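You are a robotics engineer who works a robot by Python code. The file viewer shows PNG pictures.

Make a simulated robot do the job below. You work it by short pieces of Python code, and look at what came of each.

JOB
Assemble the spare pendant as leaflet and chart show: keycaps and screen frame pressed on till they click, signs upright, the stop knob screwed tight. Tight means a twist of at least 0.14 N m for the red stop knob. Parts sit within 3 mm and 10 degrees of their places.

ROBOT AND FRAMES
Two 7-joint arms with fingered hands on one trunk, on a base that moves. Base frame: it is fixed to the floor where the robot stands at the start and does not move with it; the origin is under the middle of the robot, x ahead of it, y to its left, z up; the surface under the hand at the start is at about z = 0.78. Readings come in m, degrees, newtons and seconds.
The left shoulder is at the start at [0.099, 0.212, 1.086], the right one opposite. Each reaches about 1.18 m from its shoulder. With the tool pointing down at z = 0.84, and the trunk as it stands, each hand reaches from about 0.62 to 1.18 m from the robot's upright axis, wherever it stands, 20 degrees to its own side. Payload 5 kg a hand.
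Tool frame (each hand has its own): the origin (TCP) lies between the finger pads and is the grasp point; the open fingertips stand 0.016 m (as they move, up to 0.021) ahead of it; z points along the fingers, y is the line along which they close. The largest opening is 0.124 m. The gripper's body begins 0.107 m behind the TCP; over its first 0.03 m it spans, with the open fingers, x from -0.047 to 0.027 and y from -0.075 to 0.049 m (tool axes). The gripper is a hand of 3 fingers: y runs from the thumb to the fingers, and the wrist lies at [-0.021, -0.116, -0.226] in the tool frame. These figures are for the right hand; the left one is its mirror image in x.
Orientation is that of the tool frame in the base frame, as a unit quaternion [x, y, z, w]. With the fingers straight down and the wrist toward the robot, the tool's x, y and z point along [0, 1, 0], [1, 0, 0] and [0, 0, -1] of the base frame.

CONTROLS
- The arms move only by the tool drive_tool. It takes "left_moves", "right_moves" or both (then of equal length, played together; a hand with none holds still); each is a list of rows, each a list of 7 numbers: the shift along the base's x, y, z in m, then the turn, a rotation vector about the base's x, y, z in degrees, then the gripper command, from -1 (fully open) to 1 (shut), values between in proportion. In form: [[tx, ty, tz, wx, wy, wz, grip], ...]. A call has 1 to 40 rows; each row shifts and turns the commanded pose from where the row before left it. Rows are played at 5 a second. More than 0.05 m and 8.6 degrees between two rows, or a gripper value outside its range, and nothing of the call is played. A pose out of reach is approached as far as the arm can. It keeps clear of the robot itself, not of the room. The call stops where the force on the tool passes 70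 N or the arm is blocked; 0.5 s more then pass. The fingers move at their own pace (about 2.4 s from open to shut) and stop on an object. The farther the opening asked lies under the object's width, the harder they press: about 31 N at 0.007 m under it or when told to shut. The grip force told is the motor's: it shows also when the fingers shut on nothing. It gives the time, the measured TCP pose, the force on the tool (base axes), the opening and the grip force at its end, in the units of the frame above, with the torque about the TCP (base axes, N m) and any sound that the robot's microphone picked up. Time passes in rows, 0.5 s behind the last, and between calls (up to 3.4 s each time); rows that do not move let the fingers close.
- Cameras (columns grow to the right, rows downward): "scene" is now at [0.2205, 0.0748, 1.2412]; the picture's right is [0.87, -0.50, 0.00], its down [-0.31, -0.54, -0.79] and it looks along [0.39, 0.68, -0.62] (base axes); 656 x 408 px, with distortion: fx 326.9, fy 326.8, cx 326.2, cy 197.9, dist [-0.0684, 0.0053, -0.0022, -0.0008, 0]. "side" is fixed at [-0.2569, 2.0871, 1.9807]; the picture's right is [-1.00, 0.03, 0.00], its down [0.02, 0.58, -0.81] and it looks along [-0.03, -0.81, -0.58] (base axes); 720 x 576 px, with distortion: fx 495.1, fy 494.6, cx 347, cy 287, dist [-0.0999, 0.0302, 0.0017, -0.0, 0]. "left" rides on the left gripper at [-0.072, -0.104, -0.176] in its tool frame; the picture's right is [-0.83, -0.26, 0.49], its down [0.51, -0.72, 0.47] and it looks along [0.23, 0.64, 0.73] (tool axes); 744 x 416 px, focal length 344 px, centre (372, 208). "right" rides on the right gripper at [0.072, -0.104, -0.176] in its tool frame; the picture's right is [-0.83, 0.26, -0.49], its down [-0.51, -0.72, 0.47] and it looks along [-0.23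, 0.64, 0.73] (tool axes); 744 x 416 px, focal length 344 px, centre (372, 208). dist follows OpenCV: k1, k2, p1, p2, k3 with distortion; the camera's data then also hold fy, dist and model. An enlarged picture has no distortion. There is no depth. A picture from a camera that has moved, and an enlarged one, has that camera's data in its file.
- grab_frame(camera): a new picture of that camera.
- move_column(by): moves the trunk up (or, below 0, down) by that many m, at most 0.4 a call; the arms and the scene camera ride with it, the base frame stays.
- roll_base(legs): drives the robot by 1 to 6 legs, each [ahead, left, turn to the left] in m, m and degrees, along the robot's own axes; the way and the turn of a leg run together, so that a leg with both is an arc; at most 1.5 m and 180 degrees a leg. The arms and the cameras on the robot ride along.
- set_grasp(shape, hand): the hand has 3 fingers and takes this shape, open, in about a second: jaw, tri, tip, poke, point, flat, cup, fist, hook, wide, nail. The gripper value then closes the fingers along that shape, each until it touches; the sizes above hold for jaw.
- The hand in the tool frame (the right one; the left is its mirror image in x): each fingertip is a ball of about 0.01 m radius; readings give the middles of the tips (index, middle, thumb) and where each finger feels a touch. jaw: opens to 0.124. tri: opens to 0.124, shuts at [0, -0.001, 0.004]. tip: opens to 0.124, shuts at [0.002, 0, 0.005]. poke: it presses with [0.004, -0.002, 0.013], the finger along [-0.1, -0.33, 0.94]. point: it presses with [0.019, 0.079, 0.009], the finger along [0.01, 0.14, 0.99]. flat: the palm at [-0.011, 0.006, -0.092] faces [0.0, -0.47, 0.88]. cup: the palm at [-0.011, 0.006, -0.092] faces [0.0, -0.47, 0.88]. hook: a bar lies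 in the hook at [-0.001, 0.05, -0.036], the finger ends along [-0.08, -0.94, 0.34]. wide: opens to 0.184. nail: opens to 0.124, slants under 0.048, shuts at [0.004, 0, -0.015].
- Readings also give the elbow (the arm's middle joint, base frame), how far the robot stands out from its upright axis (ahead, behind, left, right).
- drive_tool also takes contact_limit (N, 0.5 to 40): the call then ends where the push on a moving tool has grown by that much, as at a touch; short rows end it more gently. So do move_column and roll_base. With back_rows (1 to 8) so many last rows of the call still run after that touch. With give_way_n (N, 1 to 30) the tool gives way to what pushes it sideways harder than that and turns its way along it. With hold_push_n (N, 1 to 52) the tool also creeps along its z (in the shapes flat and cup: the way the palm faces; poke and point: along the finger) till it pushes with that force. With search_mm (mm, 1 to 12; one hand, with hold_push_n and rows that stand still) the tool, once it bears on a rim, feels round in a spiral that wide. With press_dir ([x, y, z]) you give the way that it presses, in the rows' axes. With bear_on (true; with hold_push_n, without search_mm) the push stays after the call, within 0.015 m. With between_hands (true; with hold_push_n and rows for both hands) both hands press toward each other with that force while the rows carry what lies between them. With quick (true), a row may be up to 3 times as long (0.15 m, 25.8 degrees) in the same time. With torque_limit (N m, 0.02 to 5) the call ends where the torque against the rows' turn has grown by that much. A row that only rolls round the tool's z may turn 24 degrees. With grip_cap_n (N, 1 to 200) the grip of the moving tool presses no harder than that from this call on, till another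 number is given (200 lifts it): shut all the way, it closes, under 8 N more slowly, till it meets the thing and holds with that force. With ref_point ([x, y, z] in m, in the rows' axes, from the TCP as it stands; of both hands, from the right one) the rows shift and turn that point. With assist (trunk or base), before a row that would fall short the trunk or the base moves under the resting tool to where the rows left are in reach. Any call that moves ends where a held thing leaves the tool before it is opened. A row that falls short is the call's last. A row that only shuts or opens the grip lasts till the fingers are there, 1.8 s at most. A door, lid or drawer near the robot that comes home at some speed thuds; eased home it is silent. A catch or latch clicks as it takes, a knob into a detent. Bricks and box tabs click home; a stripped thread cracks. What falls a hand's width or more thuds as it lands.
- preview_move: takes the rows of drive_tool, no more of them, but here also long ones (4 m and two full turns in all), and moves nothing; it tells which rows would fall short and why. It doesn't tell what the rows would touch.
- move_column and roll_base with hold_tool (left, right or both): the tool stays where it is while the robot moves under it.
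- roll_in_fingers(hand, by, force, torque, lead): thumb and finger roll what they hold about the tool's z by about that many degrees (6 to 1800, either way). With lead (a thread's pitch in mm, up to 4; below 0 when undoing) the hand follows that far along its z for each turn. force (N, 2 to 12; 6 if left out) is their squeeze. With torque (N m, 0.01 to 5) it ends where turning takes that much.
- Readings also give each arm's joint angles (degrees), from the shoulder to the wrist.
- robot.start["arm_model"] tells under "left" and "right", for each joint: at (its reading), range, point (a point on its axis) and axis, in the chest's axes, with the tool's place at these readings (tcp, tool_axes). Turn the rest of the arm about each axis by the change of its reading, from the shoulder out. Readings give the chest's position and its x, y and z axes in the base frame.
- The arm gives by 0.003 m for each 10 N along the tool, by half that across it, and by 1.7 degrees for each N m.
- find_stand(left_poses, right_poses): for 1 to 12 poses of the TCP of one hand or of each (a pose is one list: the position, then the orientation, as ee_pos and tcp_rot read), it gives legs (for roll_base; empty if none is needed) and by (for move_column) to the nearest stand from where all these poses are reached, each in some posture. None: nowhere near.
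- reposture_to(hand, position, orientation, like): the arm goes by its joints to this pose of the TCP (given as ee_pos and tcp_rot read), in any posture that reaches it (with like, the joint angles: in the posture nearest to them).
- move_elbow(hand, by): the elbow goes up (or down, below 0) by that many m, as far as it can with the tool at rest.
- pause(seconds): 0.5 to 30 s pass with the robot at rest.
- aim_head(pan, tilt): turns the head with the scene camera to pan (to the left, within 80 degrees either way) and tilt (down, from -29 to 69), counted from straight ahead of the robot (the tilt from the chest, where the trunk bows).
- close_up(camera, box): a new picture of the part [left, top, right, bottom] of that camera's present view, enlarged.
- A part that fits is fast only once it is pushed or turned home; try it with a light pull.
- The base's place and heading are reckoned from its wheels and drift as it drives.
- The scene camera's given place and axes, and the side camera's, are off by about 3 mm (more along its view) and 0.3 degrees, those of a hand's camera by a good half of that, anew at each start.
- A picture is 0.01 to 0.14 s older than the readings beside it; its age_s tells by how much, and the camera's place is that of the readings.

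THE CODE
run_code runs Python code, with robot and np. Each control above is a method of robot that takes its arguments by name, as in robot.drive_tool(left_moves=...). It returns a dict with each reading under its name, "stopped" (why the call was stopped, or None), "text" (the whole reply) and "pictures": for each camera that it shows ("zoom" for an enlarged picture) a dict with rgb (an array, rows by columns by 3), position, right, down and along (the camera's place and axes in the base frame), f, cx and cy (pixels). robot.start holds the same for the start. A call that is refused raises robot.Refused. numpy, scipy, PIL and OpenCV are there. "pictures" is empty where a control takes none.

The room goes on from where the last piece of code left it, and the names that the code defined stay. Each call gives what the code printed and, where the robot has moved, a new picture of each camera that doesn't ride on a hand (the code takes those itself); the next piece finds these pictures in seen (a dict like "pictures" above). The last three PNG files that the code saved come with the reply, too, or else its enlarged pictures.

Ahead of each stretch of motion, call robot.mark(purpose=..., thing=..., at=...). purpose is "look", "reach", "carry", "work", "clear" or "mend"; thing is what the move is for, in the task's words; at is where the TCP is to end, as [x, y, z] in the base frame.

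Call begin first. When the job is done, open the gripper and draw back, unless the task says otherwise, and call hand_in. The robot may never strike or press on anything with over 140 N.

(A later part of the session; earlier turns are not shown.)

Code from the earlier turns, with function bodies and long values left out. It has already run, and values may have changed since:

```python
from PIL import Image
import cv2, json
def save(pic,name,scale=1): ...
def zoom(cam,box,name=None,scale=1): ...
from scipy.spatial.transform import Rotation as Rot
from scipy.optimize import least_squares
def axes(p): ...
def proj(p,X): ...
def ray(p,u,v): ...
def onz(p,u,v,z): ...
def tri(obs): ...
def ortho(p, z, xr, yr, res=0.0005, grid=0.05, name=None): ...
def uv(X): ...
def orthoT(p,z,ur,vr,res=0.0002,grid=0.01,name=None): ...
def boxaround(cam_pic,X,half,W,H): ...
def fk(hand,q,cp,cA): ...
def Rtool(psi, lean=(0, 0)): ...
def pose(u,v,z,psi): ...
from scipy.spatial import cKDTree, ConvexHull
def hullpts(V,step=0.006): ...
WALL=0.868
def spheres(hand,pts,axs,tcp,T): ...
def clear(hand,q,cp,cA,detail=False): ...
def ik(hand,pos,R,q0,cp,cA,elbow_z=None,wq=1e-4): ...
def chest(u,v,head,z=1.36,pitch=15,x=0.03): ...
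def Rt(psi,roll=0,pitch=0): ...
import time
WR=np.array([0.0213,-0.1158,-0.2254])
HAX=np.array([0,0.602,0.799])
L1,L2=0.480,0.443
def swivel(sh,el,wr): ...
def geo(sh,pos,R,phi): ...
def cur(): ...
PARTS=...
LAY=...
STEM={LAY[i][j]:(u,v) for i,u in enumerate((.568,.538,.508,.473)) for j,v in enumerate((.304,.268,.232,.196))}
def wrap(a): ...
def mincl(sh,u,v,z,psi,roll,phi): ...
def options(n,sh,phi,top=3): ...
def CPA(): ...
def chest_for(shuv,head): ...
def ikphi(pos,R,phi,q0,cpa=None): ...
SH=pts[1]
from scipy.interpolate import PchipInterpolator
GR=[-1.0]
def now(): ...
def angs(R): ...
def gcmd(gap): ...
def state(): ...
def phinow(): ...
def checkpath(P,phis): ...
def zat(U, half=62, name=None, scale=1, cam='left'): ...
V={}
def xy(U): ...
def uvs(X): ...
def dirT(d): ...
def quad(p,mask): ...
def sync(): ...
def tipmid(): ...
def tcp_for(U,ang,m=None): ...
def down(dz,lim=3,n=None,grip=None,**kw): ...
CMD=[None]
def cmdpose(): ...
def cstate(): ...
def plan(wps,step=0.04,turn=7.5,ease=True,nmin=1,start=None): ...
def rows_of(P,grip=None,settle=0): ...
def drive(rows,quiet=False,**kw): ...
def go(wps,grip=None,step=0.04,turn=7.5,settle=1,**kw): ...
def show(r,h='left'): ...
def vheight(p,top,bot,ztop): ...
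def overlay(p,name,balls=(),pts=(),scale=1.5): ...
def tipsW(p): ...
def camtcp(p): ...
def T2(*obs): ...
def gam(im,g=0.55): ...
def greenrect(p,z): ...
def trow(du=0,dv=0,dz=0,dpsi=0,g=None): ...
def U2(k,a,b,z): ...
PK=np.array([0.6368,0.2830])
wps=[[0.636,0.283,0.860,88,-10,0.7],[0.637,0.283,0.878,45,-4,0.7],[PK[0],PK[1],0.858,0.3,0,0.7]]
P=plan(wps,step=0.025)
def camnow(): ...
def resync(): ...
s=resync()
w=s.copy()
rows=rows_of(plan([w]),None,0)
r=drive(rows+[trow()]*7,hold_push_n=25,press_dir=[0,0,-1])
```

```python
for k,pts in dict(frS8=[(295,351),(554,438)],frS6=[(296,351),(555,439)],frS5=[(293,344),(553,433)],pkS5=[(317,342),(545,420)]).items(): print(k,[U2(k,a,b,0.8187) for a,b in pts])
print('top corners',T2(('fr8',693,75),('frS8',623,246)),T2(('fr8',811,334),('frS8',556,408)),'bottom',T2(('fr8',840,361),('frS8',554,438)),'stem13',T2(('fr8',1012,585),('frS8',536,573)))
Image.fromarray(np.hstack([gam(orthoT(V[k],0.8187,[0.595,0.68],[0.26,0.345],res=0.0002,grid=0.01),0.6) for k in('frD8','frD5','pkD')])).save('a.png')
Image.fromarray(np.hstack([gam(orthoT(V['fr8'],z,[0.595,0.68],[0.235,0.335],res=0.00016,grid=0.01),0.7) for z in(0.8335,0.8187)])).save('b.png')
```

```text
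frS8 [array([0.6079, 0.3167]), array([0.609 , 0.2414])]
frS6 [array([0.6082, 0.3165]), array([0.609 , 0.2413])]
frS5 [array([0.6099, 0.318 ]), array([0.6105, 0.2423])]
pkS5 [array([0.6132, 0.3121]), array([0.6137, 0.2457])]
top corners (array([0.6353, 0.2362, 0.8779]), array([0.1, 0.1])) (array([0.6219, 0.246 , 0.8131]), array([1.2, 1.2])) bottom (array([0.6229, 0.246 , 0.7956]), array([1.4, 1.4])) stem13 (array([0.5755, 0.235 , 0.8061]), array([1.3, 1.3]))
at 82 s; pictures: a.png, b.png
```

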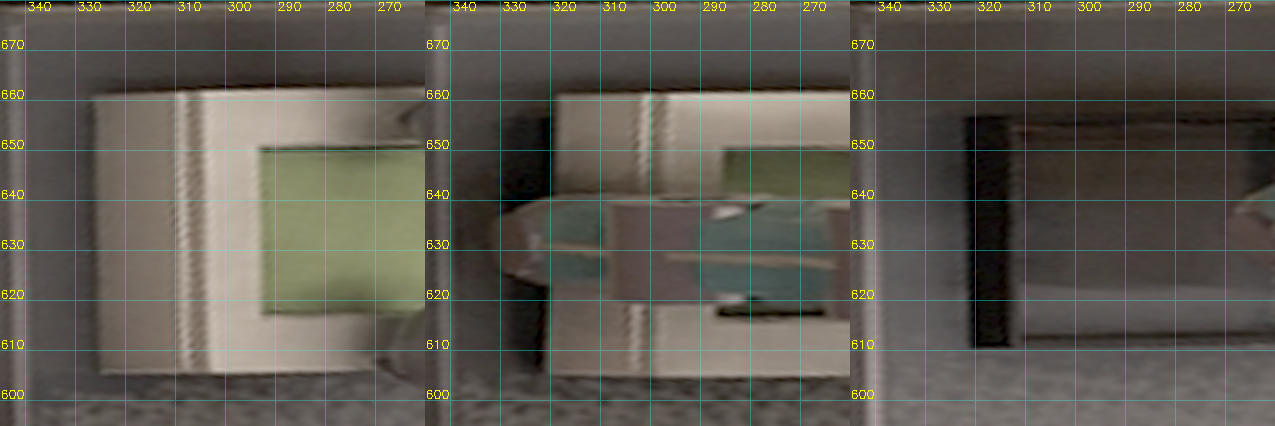

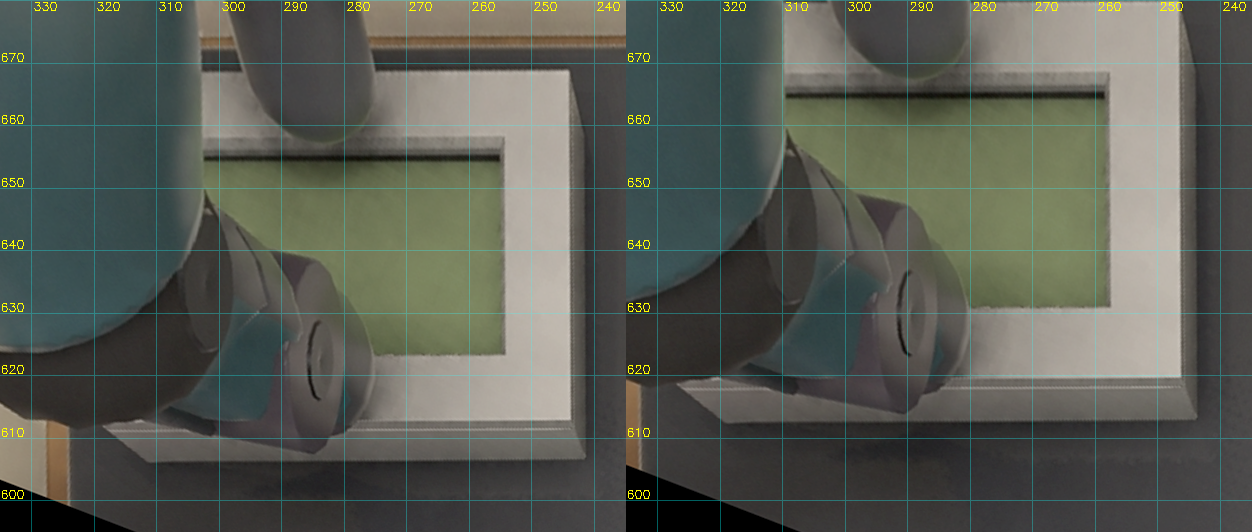

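```python
robot.mark(purpose='clear',thing='screen frame',at=[float(x) for x in xy([0.64,0.275,0.885])])
r=drive([trow(dz=0.012),trow(0.002,-0.002,0.018),trow(0.003,-0.005,0.012)])
robot.mark(purpose='reach',thing='purple plus keycap',at=[float(x) for x in xy([0.731,-0.037,0.785])])
r=robot.set_grasp(shape='nail',hand='left'); show(r); GR[0]=-1.0
print(resync())
P=plan([[0.715,0.20,0.88,-24,0,0]],step=0.014,turn=4); print(len(P),checkpath(P,(100,)))
r=drive(rows_of(P,gcmd(0.028),2)); print(r['left_fingertips'])
s=cstate()
V['nD']=zat([s[0],s[1],0.90],60,cam='side'); overlay(V['nD'],'a.png',[(c,0.01) for c in tipsW(V['nD'])],tipsW(V['nD']))
V['nL']=zat([s[0],s[1],0.895],100); overlay(V['nL'],'b.png',[(c,0.01) for c in tipsW(V['nL'])],tipsW(V['nL']))
V['nF']=robot.grab_frame(camera='left')['pictures']['left']; save(V['nF'],'c.png',1.5)
```

```text
t 83.3 stop None uvz [0.6426 0.277  0.8828] Fuvz [ 1.2 -0.1  0.6] T [-0.01, 0.0, -0.02] gap 0.0211 gf 0.0
   angs [ 0.1  0.1 -2.9] err [  1.2   0.6 -10.6] q [95, 52, -114, 126, 21, -68, 96] phi 102 [0.074, 0.114, 0.158]
t 84.2 stop None uvz [0.6424 0.2771 0.8828] Fuvz [ 0.   0.1 -0.8] T [0.01, 0.01, 0.0] gap 0.1168 gf 0.1
[ 0.6417  0.2778  0.8815  0.0986  0.1074 -3.01  ]
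9 {100: {'chart': (0.073, 'hand', 0), 'leaf': (0.07, 'hand', 8), 'wall': (0.082, 'hand', 8)}}
t 87.1 stop None uvz [0.7151 0.1999 0.8809] Fuvz [ 0.4 -0.4 -0.1] T [-0.02, -0.02, 0.03] gap 0.0268 gf 0.0
  > left_mean force: [0.02, -0.09, -0.3]
  > right_mean force: [-0.54, -0.06, -0.16]
   angs [-23.9  -0.2  -0.2] err [ 0.1 -0.1  0.9] q [101, 42, -116, 112, 35, -46, 73] phi 106 [0.089, 0.07, 0.081]
[[-0.0051, 0.0201, -0.0141], [0.0132, -0.0033, -0.0573], [-0.003, -0.0228, -0.0185]]
at 87 s; pictures: scene, side, a.png, b.png, c.png
```

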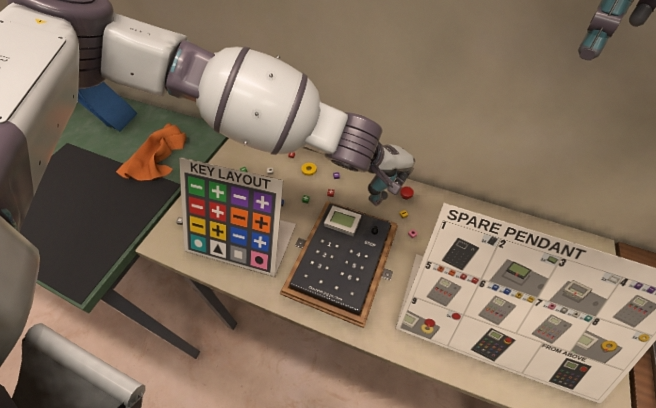

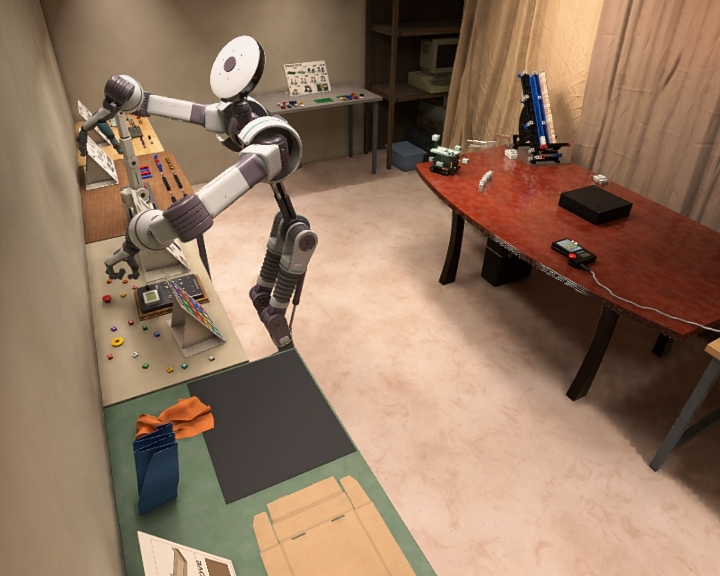

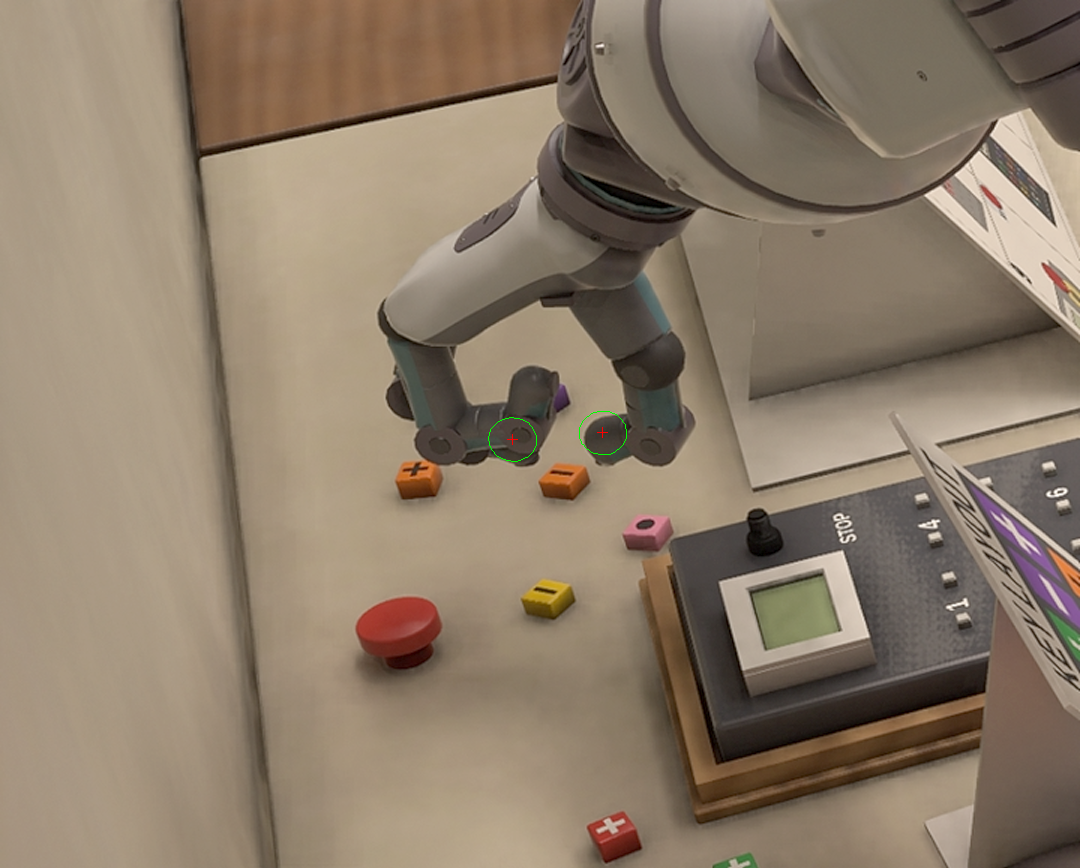

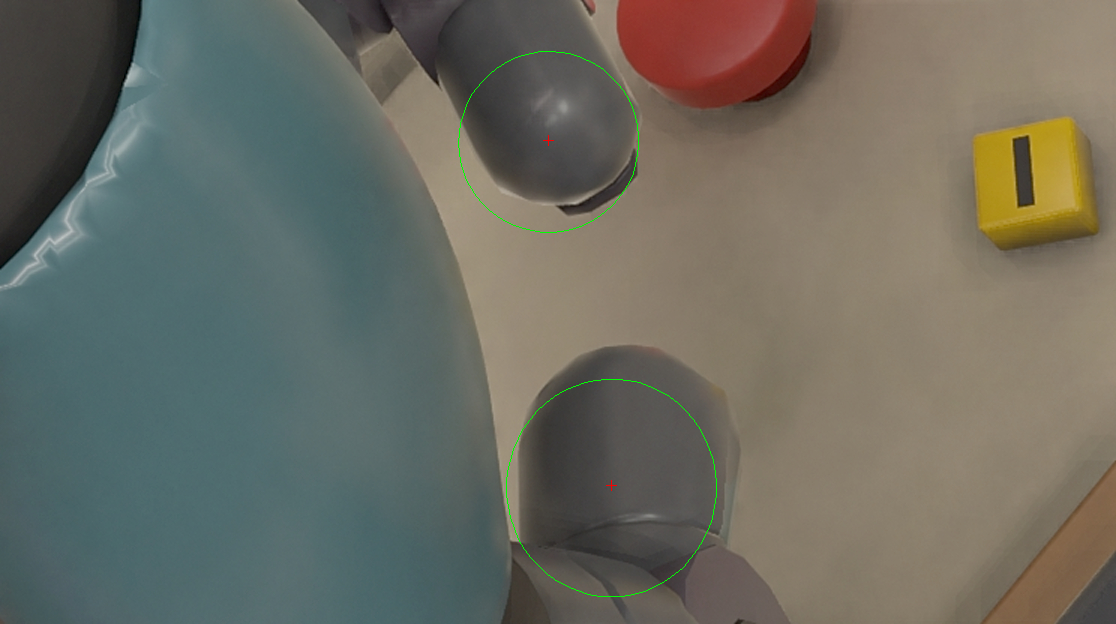

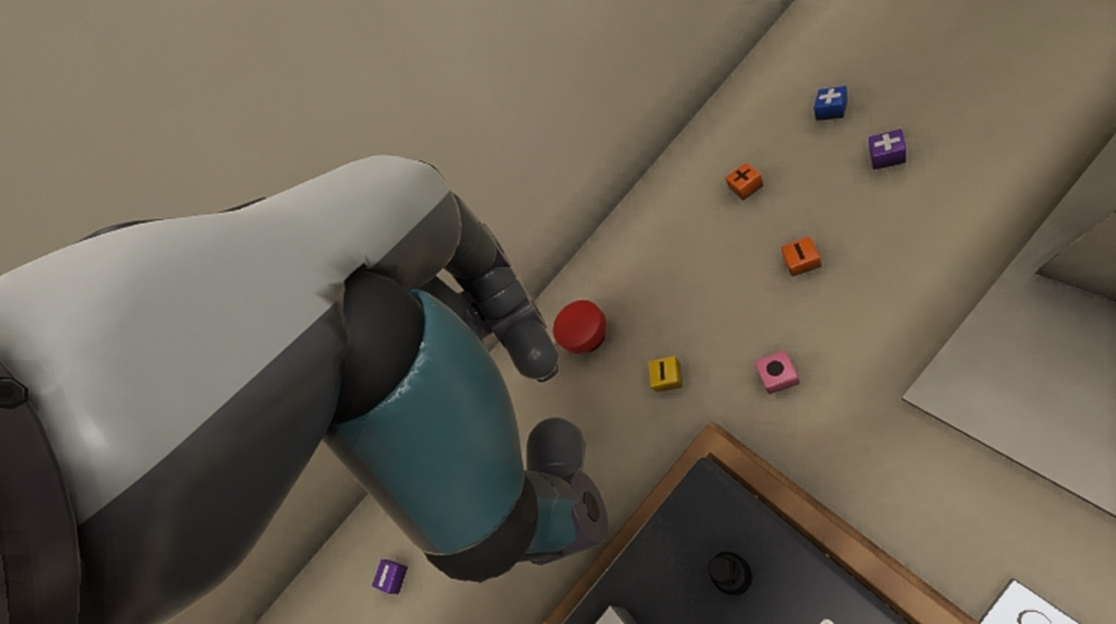

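```python
def orthoTool(p,x,yr,zr,res=0.0002,tcp=None,grid=0.01):
    t,R=tcp or p['tcp']
    ys=np.arange(yr[1],yr[0],-res); zs=np.arange(zr[0],zr[1],res)
    Z,Y=np.meshgrid(zs,ys,indexing='ij'); G=t+np.stack([np.full_like(Y,x),Y,Z],-1)@R.T
    q=proj(p,G).astype(np.float32)-0.5
    im=gam(cv2.remap(p['rgb'],q[...,0],q[...,1],cv2.INTER_CUBIC),0.65); ov=im.copy()
    for y in np.arange(np.ceil(yr[0]/grid)*grid,yr[1],grid):
        j=int(round((yr[1]-y)/res)); cv2.line(ov,(j,0),(j,im.shape[0]),(0,255,255),1)
        for q_ in (im,ov): cv2.putText(q_,'%d'%round(y*1000),(j+2,10),0,0.4,(255,255,0),1)
    for z in np.arange(np.ceil(zr[0]/grid)*grid,zr[1],grid):
        i=int(round((z-zr[0])/res)); cv2.line(ov,(0,i),(im.shape[1],i),(0,255,255),1)
        for q_ in (im,ov): cv2.putText(q_,'%d'%round(z*1000),(0,i-2),0,0.4,(255,255,0),1)
    return cv2.addWeighted(im,0.75,ov,0.25,0)
Image.fromarray(orthoTool(V['nD'],-0.004,[-0.09,0.10],[-0.12,0.02],res=0.00016)).save('a.png')
V['nS']=zat([0.715,0.2,0.90],45,cam='scene'); overlay(V['nS'],'b.png',[(c,0.01) for c in tipsW(V['nS'])],tipsW(V['nS']))
V['gD']=zat([0.58,0.2,0.88],110,cam='side'); overlay(V['gD'],'c.png')
V['rg']=zoom('left',[420,40,620,280])
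```

```text
at 87 s; pictures: a.png, b.png, c.png
```

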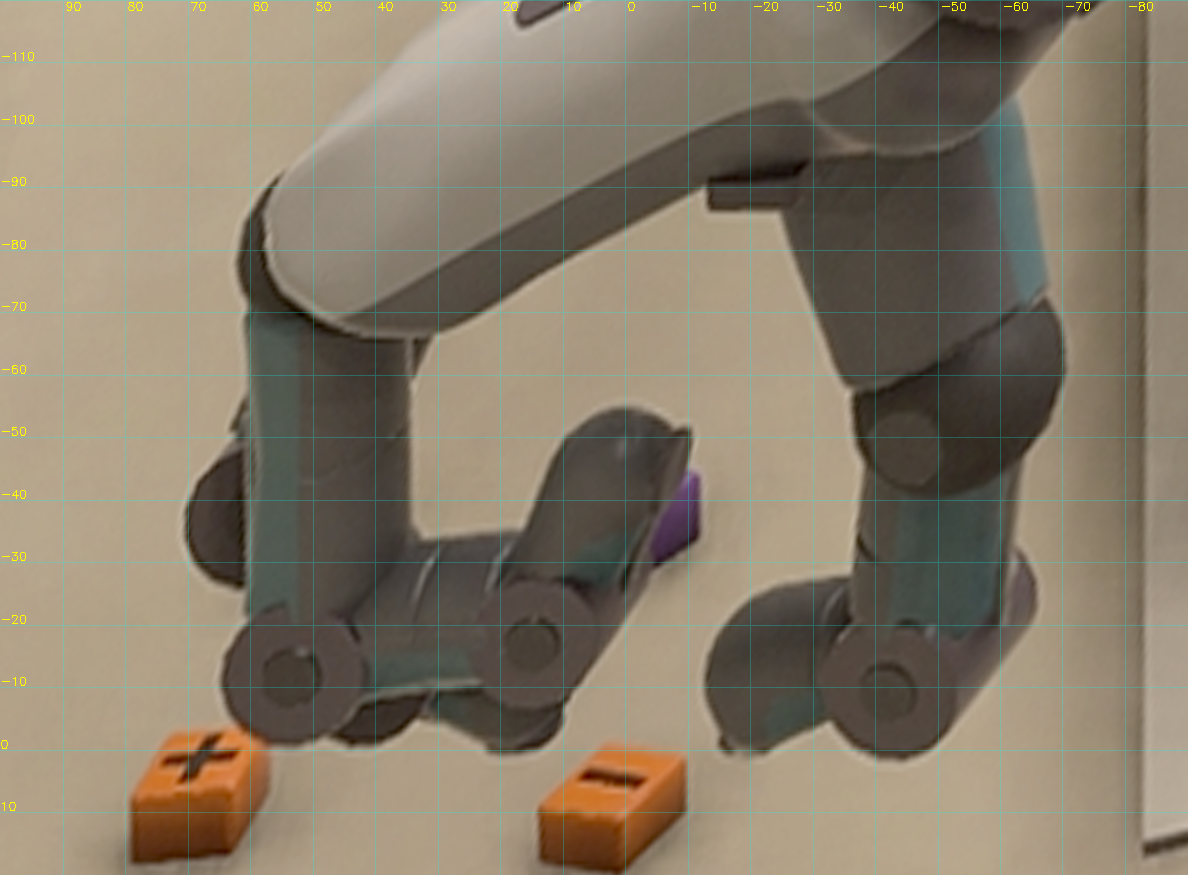

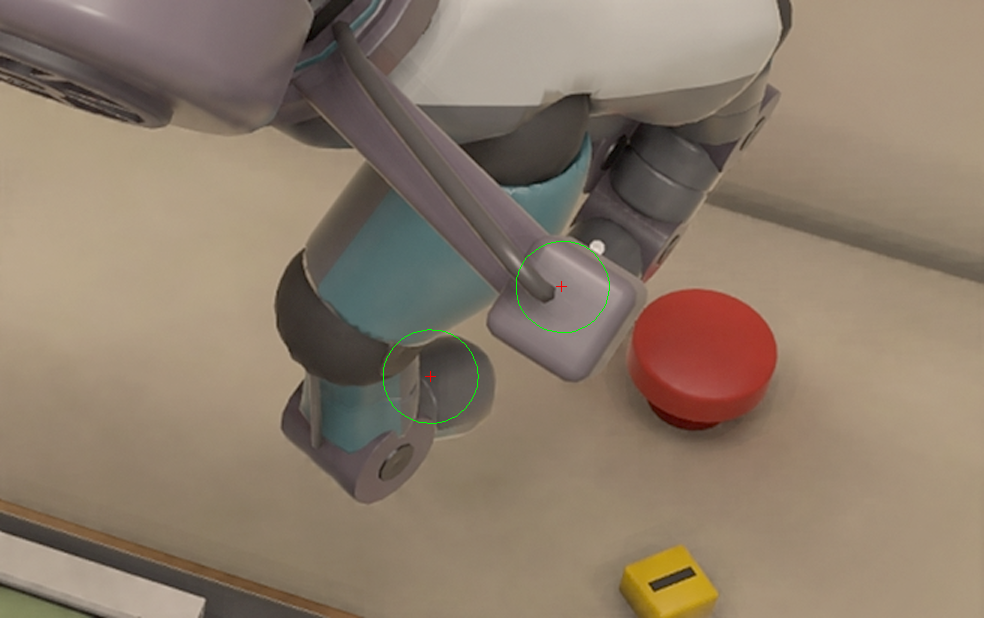

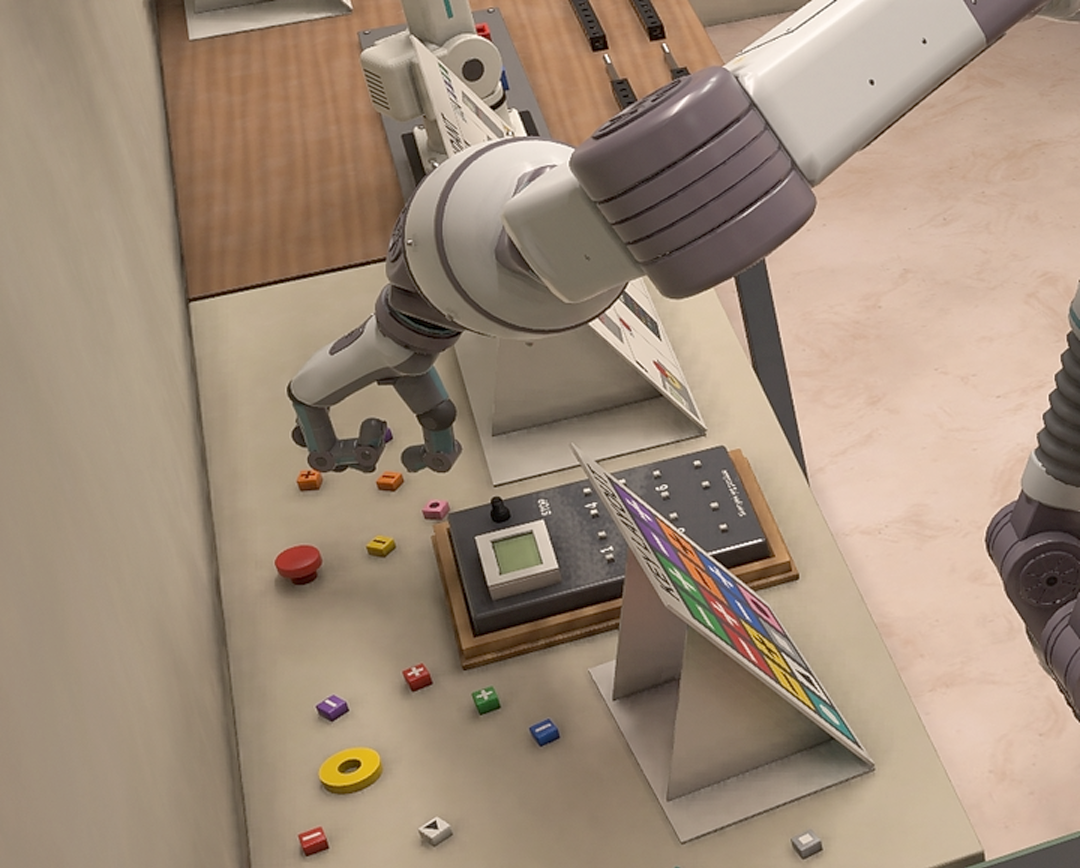

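```python
def plate(V,step=0.004):
    V=np.array(V,float); out=[]
    for i in range(1,len(V)-1):
        a,b,c=V[0],V[i],V[i+1]; n=int(max(np.linalg.norm(b-a),np.linalg.norm(c-a),np.linalg.norm(c-b))/step)+1
        for i_ in range(n+1):
            for j in range(n+1-i_): out.append(a+(b-a)*i_/n+(c-a)*j/n)
    return np.array(out)
KD={'chart':cKDTree(np.vstack([plate([[.580,.397,.996],[.553,.635,.996],[.431,.617,.78],[.459,.379,.78]]),plate([[.600,.443,.78],[.455,.426,.78],[.562,.439,.973]]),plate([[.584,.582,.78],[.438,.565,.78],[.545,.578,.973]])])),
    'leaf':cKDTree(np.vstack([plate([[.605,.091,1.046],[.605,-.337,1.046],[.449,-.337,.78],[.449,.089,.78]]),plate([[.635,.007,.78],[.45,.007,.78],[.59,.007,1.02]]),plate([[.635,-.253,.78],[.45,-.253,.78],[.59,-.253,1.02]])]))}
BODY=[([0.021,-0.08,-0.178],0.043),([0.012,-0.045,-0.145],0.034),([0.008,-0.005,-0.12],0.031),([0.006,0.022,-0.098],0.028),([0.018,0.047,-0.09],0.013),([-0.01,0.047,-0.09],0.013),([0.02,0.045,-0.038],0.015),([0.016,0.008,-0.04],0.014),([0,-0.042,-0.10],0.022),([0,-0.052,-0.063],0.018),([-0.0755,-0.114,-0.187],0.020),([-0.045,-0.1,-0.185],0.010)]
HANDS=BODY+[([-0.008,0.059,-0.04],0.014),([-0.006,0.044,-0.021],0.014),([-0.003,-0.047,-0.026],0.014)]
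NM=np.array([-0.0045,-0.001,-0.003])   # middle between the nail tips, tool frame (first guess)
def cl(u,v,z,ang,phi):
    R=Rt(*ang); g=geo(SH,xy([u,v,z])-R@NM,R,phi)
    if g is None: return -1,None
    d=g[0]; return min(d['chart'][0],d['leaf'][0],d['wall'][0]+0.004),d
SH=cur()[0][1]
def opts(n,top=4,need=0.017):
    u,v,al,sym=PARTS[n]; res=[]
    for k in range(4):
        pp=wrap(al+90*k)
        if pp>100 or pp<-150: continue
        for pq in (0,-90,90):
            if abs(wrap(pq-90*k))%sym>1: continue
            best=None
            for roll in range(-24,25,4):
                for pit in (-10,-5,0,5,10):
                    cost=abs(roll)+abs(pit)*1.2
                    if best and cost>=best[0]: continue
                    if pq==90 and roll<-4: continue
                    a,d=cl(u,v,.789,(pp,roll,pit),120)
                    if a<need: continue
                    b,d2=cl(*STEM[n],.829,(pq,roll,pit),110)
                    if b<need: continue
                    best=(cost,pp,pq,roll,pit,a,b)
            if best: res.append(best)
    res.sort(); return [x[1:] for x in res[:top]]
for row in LAY:
    for n in row[::-1]: print(n.ljust(8),opts(n))
```

```text
purple+  [(-52, -90, -12, 0, 0.027, 0.036), (-52, 0, -12, 0, 0.027, 0.092), (-142, -90, 16, 0, 0.018000000000000002, 0.046), (-142, 0, 16, 0, 0.018000000000000002, 0.054)]
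purple-  [(-60, -90, 12, 0, 0.02, 0.017), (-60, 90, 16, 10, 0.017, 0.018)]
green+   [(-85, 0, 0, 0, 0.027, 0.081), (-85, 90, 0, 0, 0.027, 0.023), (95, 0, 0, 0, 0.036, 0.081), (95, 90, 0, 0, 0.036, 0.023)]
green-   [(-38, 90, 0, 0, 0.018, 0.027), (-128, 0, 4, 0, 0.019, 0.054), (52, 0, 4, 5, 0.02, 0.054), (-38, -90, -8, 10, 0.055, 0.019)]
orange+  [(-103, -90, 16, 0, 0.03, 0.038), (-103, 0, 16, 0, 0.03, 0.055), (77, -90, -4, 10, 0.018000000000000002, 0.032), (77, 0, -4, 10, 0.018000000000000002, 0.096)]
orange-  [(-124, 0, 8, 0, 0.028, 0.107), (-34, -90, -4, 5, 0.021, 0.029), (-34, 90, -4, 5, 0.021, 0.025), (56, 0, 16, 10, 0.017, 0.086)]
red+     [(-82, 0, 0, 0, 0.058, 0.082), (-82, 90, 0, 0, 0.058, 0.037), (98, 0, 0, 0, 0.03, 0.082), (98, 90, 0, 0, 0.03, 0.037)]
red-     [(-87, 0, 20, 0, 0.017, 0.07)]
blue+    [(-68, -90, 0, 0, 0.034, 0.033), (-68, 0, 0, 0, 0.034, 0.088)]
blue-    [(98, 0, 0, 0, 0.017, 0.12), (-82, 0, -12, 0, 0.028, 0.097)]
yellow+  [(-75, 0, 0, 0, 0.073, 0.084), (-75, 90, 0, 0, 0.073, 0.044), (-75, -90, 0, 5, 0.071, 0.017), (15, -90, -24, 10, 0.018, 0.026)]
yellow-  [(-43, -90, 8, 0, 0.055, 0.017), (47, 0, 8, 5, 0.018, 0.054), (-133, 0, 16, 0, 0.022, 0.059), (-43, 90, 8, -10, 0.027, 0.017)]
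pink     [(-123, -90, 0, 0, 0.036000000000000004, 0.039), (-123, 0, 0, 0, 0.036000000000000004, 0.088), (-123, 90, -4, 0, 0.023, 0.029), (-33, -90, -8, 0, 0.026, 0.037)]
grey     [(6, -90, 0, 0, 0.036, 0.037), (6, 0, 0, 0, 0.036, 0.115), (6, 90, 0, 0, 0.036, 0.026), (-84, 0, -16, 0, 0.022, 0.097)]
tri      [(23, -90, 4, 5, 0.019, 0.051)]
teal     [(-65, -90, 0, 0, 0.044, 0.026), (-65, 0, 0, 0, 0.044, 0.044), (-65, 90, 0, 0, 0.044, 0.02), (25, 0, -12, 0, 0.02, 0.033)]
at 87 s; pictures: none, as the robot has not moved
```

```python
Image.fromarray(gam(orthoT(V['st7'],0.8230,[0.50,0.615],[0.175,0.29],res=0.00014,grid=0.01),0.8)).save('a.png')
V['yz']=zat([.745,.150,.79],62)
V['oz']=zat([.76,0.0,.79],75)
Image.fromarray(np.hstack([orthoT(V['yz'],0.7915,[0.728,0.768],[0.128,0.168],res=0.00008,grid=0.005),orthoT(V['oz'],0.7915,[0.712,0.752],[-0.06,-0.02],res=0.00008,grid=0.005)])).save('b.png')
```

```text
at 87 s; pictures: a.png, b.png
```

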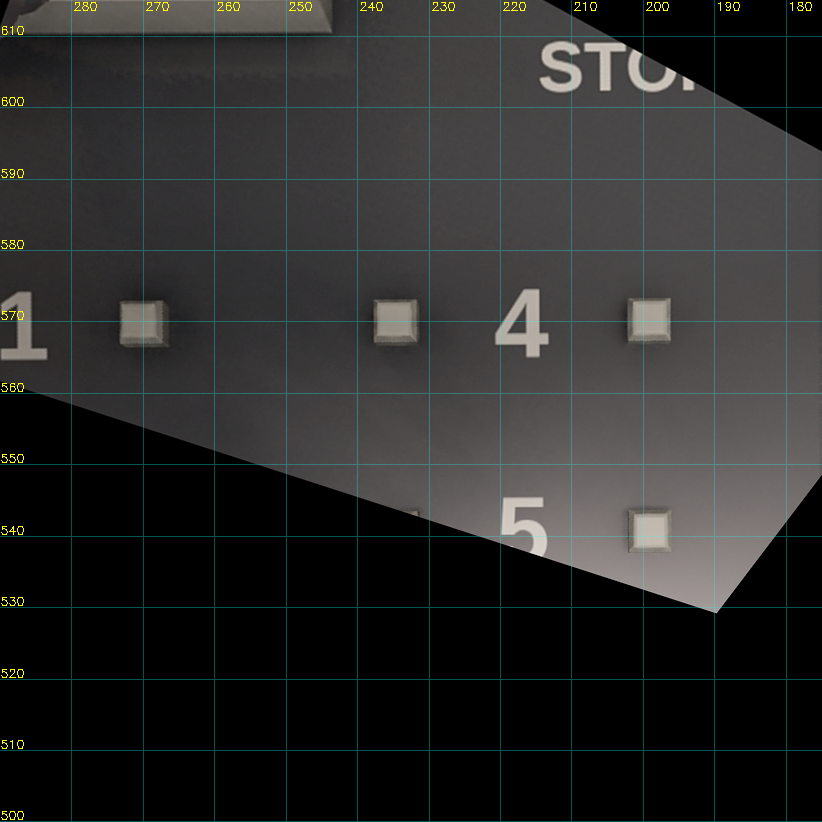

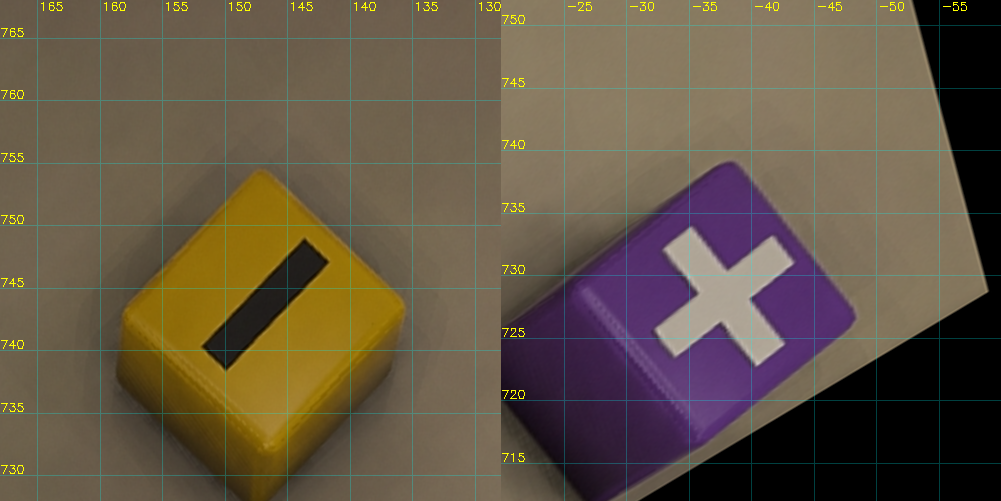

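```python
from scipy.ndimage import gaussian_filter, map_coordinates
def signpoly(n):
    a,b=6.0,1.38
    if n.endswith('-'): return np.array([(a,b),(-a,b),(-a,-b),(a,-b)])
    if n.endswith('+'): return np.array([(a,b),(b,b),(b,a),(-b,a),(-b,b),(-a,b),(-a,-b),(-b,-b),(-b,-a),(b,-a),(b,-b),(a,-b)])
    if n in('pink','teal'): t=np.linspace(0,2*np.pi,24,endpoint=False); return 4.5*np.c_[np.cos(t),np.sin(t)]
    if n=='grey': return 4.2*np.array([(1,1),(-1,1),(-1,-1),(1,-1.)])
    if n=='tri': return np.array([(0,5.4),(-5.6,-4.6),(5.6,-4.6)])
    if n=='stem': return 2.25*np.array([(1,1),(-1,1),(-1,-1),(1,-1.)])
DARK={'orange+','orange-','yellow+','yellow-','pink','tri'}
def capR(al):
    # columns: sign right, sign up, top normal (world) for heading al in table frame
    a=np.radians(al); r_=dirT([np.sin(a),-np.cos(a),0]); u_=dirT([np.cos(a),np.sin(a),0]); return np.array([r_,u_,[0,0,1.]]).T
def polysamples(P,step=0.4,trim=0.3):
    pts=[];nr=[]
    for a,b in zip(P,np.roll(P,-1,0)):
        L=np.linalg.norm(b-a); d=(b-a)/L; tr=trim if L>2 else L/2
        for t in np.linspace(tr,L-tr,max(1,int((L-2*tr)/step)+1)): pts.append(a+d*t); nr.append([d[1],-d[0]])
    return np.array(pts),np.array(nr)
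def lum(p):
    if 'L' not in p: p['L']=gaussian_filter((p['rgb'].astype(float)@[0.3,0.5,0.2]),0.8)
    return p['L']
def fit_sign(p,n,U,al,search=4.0,asearch=8,fit_ang=True,poly=None):
    # planar fit of a sign (or stem top) in the plane z=U[2]; returns u,v,angle,score
    res=0.1; half=9+search; g=np.arange(-half,half+1e-6,res); X,Y=np.meshgrid(g,g,indexing='ij')
    G=xy(np.stack([U[0]+X/1000,U[1]+Y/1000,np.full_like(X,U[2])],-1)); q=proj(p,G)-0.5
    I=map_coordinates(lum(p),[q[...,1],q[...,0]],order=1,cval=np.nan); ok=np.isfinite(I)
    if ok.mean()<0.3: return None
    I=np.where(ok,I,np.nanmean(I)); I=np.log(I+15)
    pts,nr=polysamples(signpoly(n) if poly is None else poly); pol=1 if n in DARK else -1
    def grads(s): return gaussian_filter(I,s,order=(1,0))*s,gaussian_filter(I,s,order=(0,1))*s
    def T(P,a): a=np.radians(a); return np.c_[P[:,0]*np.sin(a)+P[:,1]*np.cos(a),-P[:,0]*np.cos(a)+P[:,1]*np.sin(a)]
    gx,gy=grads(2.5); best=(-9,)
    sh=np.arange(-search,search+1e-6,0.2); SX,SY=[a.ravel() for a in np.meshgrid(sh,sh,indexing='ij')]
    for a in (np.arange(al-asearch,al+asearch+.1,2) if fit_ang else [al]):
        P=T(pts,a); N=T(nr,a); i=np.round((P[None,:,0]+SX[:,None]+half)/res).astype(int); j=np.round((P[None,:,1]+SY[:,None]+half)/res).astype(int)
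        sc=np.tanh(pol*(gx[i,j]*N[:,0]+gy[i,j]*N[:,1])/0.08).mean(1); k=sc.argmax()
        if sc[k]>best[0]: best=(sc[k],SX[k],SY[k],a)
    x=np.array(best[1:]); gx,gy=grads(1.2); ts=np.arange(-0.6,0.601,0.03)
    for it in range(2):
        P=T(pts,x[2])+x[:2]; N=T(nr,x[2]); Q=P[:,None]+N[:,None]*ts[None,:,None]; c=[(Q[...,0]+half)/res,(Q[...,1]+half)/res]
        d=pol*(map_coordinates(gx,c,order=1)*N[:,:1]+map_coordinates(gy,c,order=1)*N[:,1:]); k=d.argmax(1); m=d.max(1); good=(m>0.35*np.percentile(m,75))&(k>0)&(k<len(ts)-1)
        E=P+N*ts[k][:,None]
        def f(y): return np.r_[(((E-T(pts,y[2] if fit_ang else al)-y[:2])*N).sum(1)-y[3])[good],y[3]*0.5,(y[2]-x[2])*0.002]
        o=least_squares(f,np.r_[x,0],loss='cauchy',f_scale=0.08); x=o.x[:3]
    return np.array([U[0]+x[0]/1000,U[1]+x[1]/1000,x[2],best[0],good.mean(),o.x[3]])
SU=np.array([0,-.030,-.060,-.095]); SV=np.array([0,-.036,-.072,-.108])
PEND=dict(u=0.5690,v=0.3065,th=0.3,z=0.8220)
def stem(i,j,Pd=None):
    Pd=Pd or PEND; a=np.radians(Pd['th']); return np.array([Pd['u']+SU[i]*np.cos(a)-SV[j]*np.sin(a),Pd['v']+SU[i]*np.sin(a)+SV[j]*np.cos(a),Pd['z']])
def inview(p,U,m=25):
    q=proj(p,xy(U)); H,W=p['rgb'].shape[:2]; return m<q[0]<W-m and m<q[1]<H-m and (xy(U)-p['position'])@p['along']>0
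OBS=[]
for k in ('pk1s','pk3','fr4','fr5','fr6','st7','fr7','fr8','pk0'):
    p=V[k]
    for i in range(4):
        for j in range(4):
            U=stem(i,j)
            if not inview(p,U,10): continue
            o=fit_sign(p,'stem',U,0.3,search=5,fit_ang=False)
            if o is not None and o[3]>0.55: OBS.append((k,('s',i,j),proj(p,xy([o[0],o[1],U[2]])))); print(k,i,j,np.round((o[:2]-U[:2])*1000,1),np.round(o[3:],2),end=' | ')
print()
for k in ('grp1','pk0','nF','rg','yz','oz'):
    p=V[k]
    for n,(u,v,al,sym) in PARTS.items():
        if n in('screen','frame','tri','grey','teal'): continue
        U=np.array([u,v,0.7915])
        if not inview(p,U,10): continue
        o=fit_sign(p,n,U,al,search=7,fit_ang=n!='pink')
        if o is not None and o[3]>0.6: OBS.append((k,('c',n),proj(p,xy([o[0],o[1],U[2]])))); print(k,n,np.round(o[:2]*1000,1),np.round(o[2:],2))
```

```text
pk1s 0 2 [-2.   4.3] [0.88 0.9  0.31] | pk1s 2 1 [-2.7  4.6] [0.76 0.68 0.15] | pk1s 3 1 [-3.   4.9] [0.8  0.62 0.26] | fr4 1 1 [-1.4  2.8] [0.91 0.88 0.29] | fr4 2 0 [-1.5  2.7] [0.88 0.95 0.3 ] | fr5 1 1 [-0.1  3.8] [0.92 0.85 0.28] | fr5 2 0 [-0.1  3.7] [0.88 0.98 0.29] | fr6 1 1 [-1.2  3.4] [0.91 0.82 0.3 ] | fr6 2 0 [-1.3  3.5] [0.89 0.92 0.36] | st7 0 1 [1.3 0.5] [0.88 0.65 0.29] | st7 0 2 [1.2 0.5] [0.9  0.78 0.19] | st7 0 3 [1.2 0.5] [0.9  0.75 0.17] | st7 1 3 [1.2 0.6] [0.92 1.   0.14] | fr7 0 2 [1.3 0.6] [0.9  0.92 0.25] | fr8 0 2 [2.5 0.2] [0.9  0.95 0.33] | pk0 0 2 [-2.4  4.5] [0.72 0.48 0.33] | pk0 2 1 [-2.9  3.9] [0.71 0.5  0.11] | pk0 3 1 [-2.   8.5] [0.59 0.1  0.  ] | 
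grp1 green- [717.7 618.8] [53.1   0.74  0.89  0.27]
grp1 blue- [653.8 465.8] [105.99   0.71   0.61   0.48]
grp1 yellow+ [644.7 676.4] [16.24  0.88  1.   -0.16]
pk0 purple- [799.9 364.6] [29.5   0.81  0.93  0.27]
pk0 red+ [734.5 357.5] [12.44  0.61  0.68  0.35]
nF purple+ [728.2 -37.8] [37.16  0.65  0.66  0.28]
nF orange- [725.8  45.8] [51.31  0.77  0.7  -0.38]
nF yellow- [743.6 146.9] [42.86  0.78  0.89 -0.29]
nF pink [694.3 110.8] [-33.     0.85   0.33  -0.47]
rg purple+ [728.3 -37.8] [38.28  0.86  0.88  0.22]
rg orange+ [792.1  11.7] [-17.03   0.86   0.98  -0.3 ]
rg orange- [726.   45.7] [52.84  0.94  1.   -0.22]
rg blue+ [780.  -62.1] [24.15  0.81  0.82  0.32]
rg yellow- [743.6 146.9] [46.73  0.95  0.99 -0.28]
rg pink [694.2 110.8] [-33.     0.97   1.    -0.34]
yz yellow- [743.7 146.8] [46.46  1.    1.   -0.04]
oz purple+ [728.3 -37.8] [38.47  0.99  1.    0.1 ]
oz orange+ [792.1  11.8] [-17.1    0.99   1.    -0.02]
at 87 s; pictures: none, as the robot has not moved
```

```python
def corr(p,x):
    # camera picture with mount correction x (tool frame: shift, rotvec)
    t,R=camtcp(p); q=dict(p); q['position']=p['position']+R@x[:3]; M=R@Rot.from_rotvec(x[3:6]).as_matrix()@R.T; A=axes(p)@M.T
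    q['right'],q['down'],q['along']=A; q['raw']=(t,R); return q
OB=[o for o in OBS if not(o[0] in('pk0','nF') and o[1]!=('c','purple-')) and o[:2]!=('grp1',('c','blue-'))]
# add: screen on the table, two views
grp={'st7':'fr7','rg':'yz','oz':'yz','pk0':'pk1s'}
keys=sorted({grp.get(o[0],o[0]) for o in OB}); caps=sorted({o[1][1] for o in OB if o[1][0]=='c'})
def resid(x):
    Pd=dict(u=x[6],v=x[7],th=x[8],z=x[9]); out=[]
    for k,f,q in OB:
        p=corr(V[k],x[:6]); i=11+3*keys.index(grp.get(k,k)); p['position']=p['position']+x[i:i+3]
        if f[0]=='s': U=stem(f[1],f[2],Pd)
        else: j=11+3*len(keys)+2*caps.index(f[1]); U=np.r_[x[j:j+2],x[10]]
        d=np.linalg.norm(xy(U)-p['position']); out+=list((proj(p,xy(U))-q)/p['f']*d/0.00012)
    return np.r_[out,x[:3]/0.002,x[3:6]/0.003,x[11:11+3*len(keys)]/0.0006,(x[10]-0.7915)/0.002]
x0=np.r_[np.zeros(6),.569,.3065,.3,.822,.7915,np.zeros(3*len(keys)),np.ravel([PARTS[c][:2] for c in caps])]
o=least_squares(resid,x0,x_scale=np.r_[[1e-3]*8,0.3,[1e-3]*(len(x0)-9)],loss='soft_l1'); sd=np.sqrt(np.diag(np.linalg.inv(o.jac.T@o.jac)))
print(o.x[:11],sd[:11],np.sqrt(np.mean(o.fun[:2*len(OB)]**2)))
MX=o.x[:6].copy(); PEND=dict(u=o.x[6],v=o.x[7],th=o.x[8],z=o.x[9])
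for k in('fr3','fr4'):
    p=corr(V[k],MX); print(k,uvs(p['raw'][0]))
p=corr(V['pk1'],MX); print([greenrect(p,z) for z in(0.868,0.869,0.870)],uvs(p['raw'][0]+p['raw'][1]@[0.0003,-0.0003,0.004]))
for k in ('scr1','scr2','scr3'): print([greenrect(corr(V[k],MX),z) for z in(0.791,0.7925)])
```

```text
[ 0.0005 -0.0026 -0.0004  0.0015 -0.0021  0.0005  0.5681  0.307   0.2213  0.8222  0.7915] [0.0007 0.0008 0.0015 0.0022 0.0022 0.003  0.0005 0.0006 0.1737 0.0015 0.002 ] 0.3446775730320732
fr3 [0.7815 0.2621 0.7954]
fr4 [0.6343 0.2842 0.8612]
[array([637.3278, 282.0239,  32.3382,  53.3714,   0.404 ]), array([638.2332, 281.2985,  32.1179,  53.0079,   0.4039]), array([639.1385, 280.5731,  31.8977,  52.6444,   0.4039])] [0.6377 0.282  0.8705]
[array([817.0595, 655.7238,  32.294 ,  52.2787,  13.6265]), array([816.174 , 656.0275,  32.1562,  52.0557,  13.6264])]
[array([817.9252, 655.7952,  32.2887,  52.3739,  13.7646]), array([816.7625, 656.3166,  32.0543,  51.9937,  13.7647])]
[array([817.1843, 656.6788,  32.4332,  53.5265,  13.9418]), array([815.8162, 657.3348,  32.1278,  53.0225,  13.9418])]
at 87 s; pictures: none, as the robot has not moved
```

```python
ZT=0.7915
def shot(U,half=62):
    p=zat(U,half); return corr(p,MX)
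def nailpose(u,v,z,ang): return tcp_for([u,v,z],ang,NM)
def safe(P,phis=None,need=0.010):
    phis=phis or (phinow(),)
    c=checkpath(P,phis); m=min(v[0] for d in c.values() for v in d.values()); 
    if m<0.02: print('clearance',c)
    assert m>=need,'too close'
    return m
def move(wps,grip=None,step=0.04,turn=7.5,settle=1,need=0.010,**kw):
    P=plan(wps,step,turn); safe(P,need=need)
    if callable(grip): grip=[grip(i,len(P)) for i in range(len(P))]
    rows=rows_of(P,grip,settle); t=robot.preview_move(left_moves=rows[:40])['text']
    assert 'every row' in t,t
    return drive(rows,**kw)
LOC={}
for k,n in (('oz','purple+'),('oz','orange+'),('rg','orange-'),('rg','blue+'),('yz','yellow-'),('rg','pink')):
    u,v,al,sym=PARTS[n]; o=fit_sign(corr(V[k],MX),n,[u,v,ZT],al,search=7,fit_ang=n!='pink'); PARTS[n]=(o[0],o[1],o[2],sym); print(n,o)
u,v,al,_=PARTS['purple+']; A=(al-90,-12,0)
r=move([nailpose(0.735,0.06,0.865,(-45,-9,0)),nailpose(u,v,0.815,A)],settle=2)
p=shot([u,v,0.80],75); overlay(p,'a.png',scale=1); print(fit_sign(p,'purple+',[u,v,ZT],al),uvs(p['raw'][0]))
```

```text
purple+ [ 0.7256 -0.037  38.4614  0.9902  1.      0.1044]
orange+ [  0.7893   0.0127 -17.0458   0.9944   1.      -0.0171]
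orange- [ 0.7233  0.0467 52.4694  0.9344  1.     -0.2163]
blue+ [ 0.7772 -0.0612 24.3204  0.8087  0.8482  0.3258]
yellow- [ 0.7409  0.1479 46.4103  0.9993  1.     -0.033 ]
pink [  0.6915   0.1118 -33.       0.9722   1.      -0.3333]
clearance {106: {'chart': (0.092, 'fore', 0), 'leaf': (0.005, 'hand', 4), 'wall': (0.061, 'hand', 3)}}
Traceback (most recent call last):
  File "code52", line 22, in <module>
    r=move([nailpose(0.735,0.06,0.865,(-45,-9,0)),nailpose(u,v,0.815,A)],settle=2)
  File "code52", line 13, in move
    P=plan(wps,step,turn); safe(P,need=need)
                           ~~~~^^^^^^^^^^^^^
  File "code52", line 10, in safe
    assert m>=need,'too close'
           ^^^^^^^
AssertionError: too close
at 87 s; pictures: none, as the robot has not moved
```

```python
from scipy.optimize import minimize
def fastclear(P,phi):
    sh=cur()[0][1]; P=np.asarray(P); n=len(P)
    R=(Rot.from_matrix(Rtool(0))*Rot.from_euler('ZYX',np.c_[-P[:,3],P[:,4],P[:,5]],degrees=True)).as_matrix(); pos=xy(P[:,:3])
    wr=pos+R@WR; dv=wr-sh; d=np.linalg.norm(dv,axis=1,keepdims=True); nn=dv/d; dd=np.minimum(d,L1+L2-0.005)
    a=(L1**2-L2**2+dd*dd)/(2*dd); h=np.sqrt(L1**2-a*a); dn=np.array([0,0,-1.])+nn*nn[:,2:]; dn/=np.linalg.norm(dn,axis=1,keepdims=True); lf=np.cross(nn,dn)
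    el=sh+a*nn+h*(np.cos(np.radians(phi))*dn+np.sin(np.radians(phi))*lf); f=(el-wr)/L2; a6=np.cross(f,R@HAX); a6/=np.linalg.norm(a6,axis=1,keepdims=True)+1e-9
    C=[wr+f*t for t in(0.07,0.12,0.17,0.22,0.27,0.35)]+[wr+a6*t for t in(-.025,0,.025)]+[pos+R@np.array(c) for c,_ in HANDS]
    Rr=np.array([.055,.075,.084,.08,.062,.07,.049,.049,.049]+[r_ for _,r_ in HANDS]); U=uvs(np.stack(C,1))
    D=np.minimum(KDA.query(U,distance_upper_bound=0.15)[0],WALL+0.004-U[...,0])-Rr
    return np.minimum(D.min(1),(d[:,0]-0.36))
KDA=cKDTree(np.unique(np.round(np.vstack([KD['chart'].data,KD['leaf'].data])/0.004)*0.004,axis=0))
def floor(P):
    # least nail height: over the pendant and over the table
    u,v=P[:,0],P[:,1]; d=np.maximum(np.maximum(0.43-u,u-0.70),np.maximum(0.15-v,v-0.345))
    return 0.825+0.036*np.clip((0.10-d)/0.04,0,1)
def route(goal,up=0.02,down=0.012,want=0.03,phi=None,nvia=2):
    phi=phi or phinow(); s=cstate(); g=np.array(goal,float)
    a=s.copy(); a[2]+=up; b=g.copy(); b[2]+=down
    pre=[a] if up>0 else []; post=[b,g] if down>0 else [g]
    v0=np.array([a+(b-a)*(i+1)/(nvia+1) for i in range(nvia)]); v0[:,2]=np.maximum(v0[:,2],floor(v0)+0.003)
    sc=np.array([0.03,0.03,0.03,15,8]); 
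    def W(x): v=v0.copy(); v[:,:5]+=x.reshape(nvia,5)*sc; return pre+list(v)+post
    def cost(x):
        w=W(x); Wm=np.array([s]+w); dl=np.linalg.norm(np.diff(Wm[:,:3],axis=0),axis=1)/0.04; da=np.linalg.norm(np.diff(Wm[:,3:],axis=0),axis=1)/7.5
        t=np.r_[0,np.cumsum(np.maximum(dl,da)+1e-6)]; P=PchipInterpolator(t,Wm)(np.linspace(0,t[-1],28)); c=fastclear(P,phi)
        far=np.minimum(np.linalg.norm(P[:,:2]-s[:2],axis=1),np.linalg.norm(P[:,:2]-g[:2],axis=1)); low=np.maximum(0,floor(P)-P[:,2])*np.clip((far-0.004)/0.03,0,1)
        return np.hypot(dl,da*0.7).sum()+((np.maximum(0,want-c)/0.006)**2).sum()*0.5+((low/0.004)**2).sum()*0.3+0.05*(x@x)
    o=minimize(cost,np.zeros(nvia*5),method='L-BFGS-B',options=dict(maxiter=40,eps=0.03))
    return W(o.x)
t0=time.time(); wps=route(nailpose(u,v,0.815,A),up=0); print(time.time()-t0,np.round(wps,3),fastclear(plan(wps),106).round(3))
r=move(wps,settle=2)
p=shot([u,v,0.80],75); overlay(p,'a.png',scale=1); print(fit_sign(p,'purple+',[u,v,ZT],al),uvs(p['raw'][0]))
```

```text
8.244873046875 [[  0.734   0.115   0.873 -54.474  -9.074  -0.   ]
 [  0.742  -0.021   0.822 -53.145 -15.471  -0.   ]
 [  0.729  -0.035   0.823 -51.539 -12.      0.   ]
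 [  0.729  -0.035   0.811 -51.539 -12.      0.   ]] [0.077 0.086 0.084 0.08  0.074 0.062 0.04  0.029 0.033 0.013 0.019]
clearance {106: {'chart': (0.089, 'fore', 1), 'leaf': (0.015, 'hand', 9), 'wall': (0.052, 'hand', 8)}}
t 89.9 stop None uvz [ 0.7275 -0.0353  0.8126] Fuvz [ 0.2 -0.4 -0.1] T [0.01, 0.01, -0.01] gap 0.0283 gf 0.0
  > left_mean force: [-0.14, 0.02, -0.07]
  > right_mean force: [-0.1, 0.38, 0.2]
   angs [-51.3 -12.    0.1] err [-1.7  0.1  1.5] q [99, 15, -122, 86, 73, -18, 36] phi 113 [0.135, 0.02, 0.068]
[ 0.7249 -0.0355 38.3968  0.4321  0.4375  0.0447] [ 0.7281 -0.0348  0.8113]
at 90 s; pictures: scene, side, a.png
```

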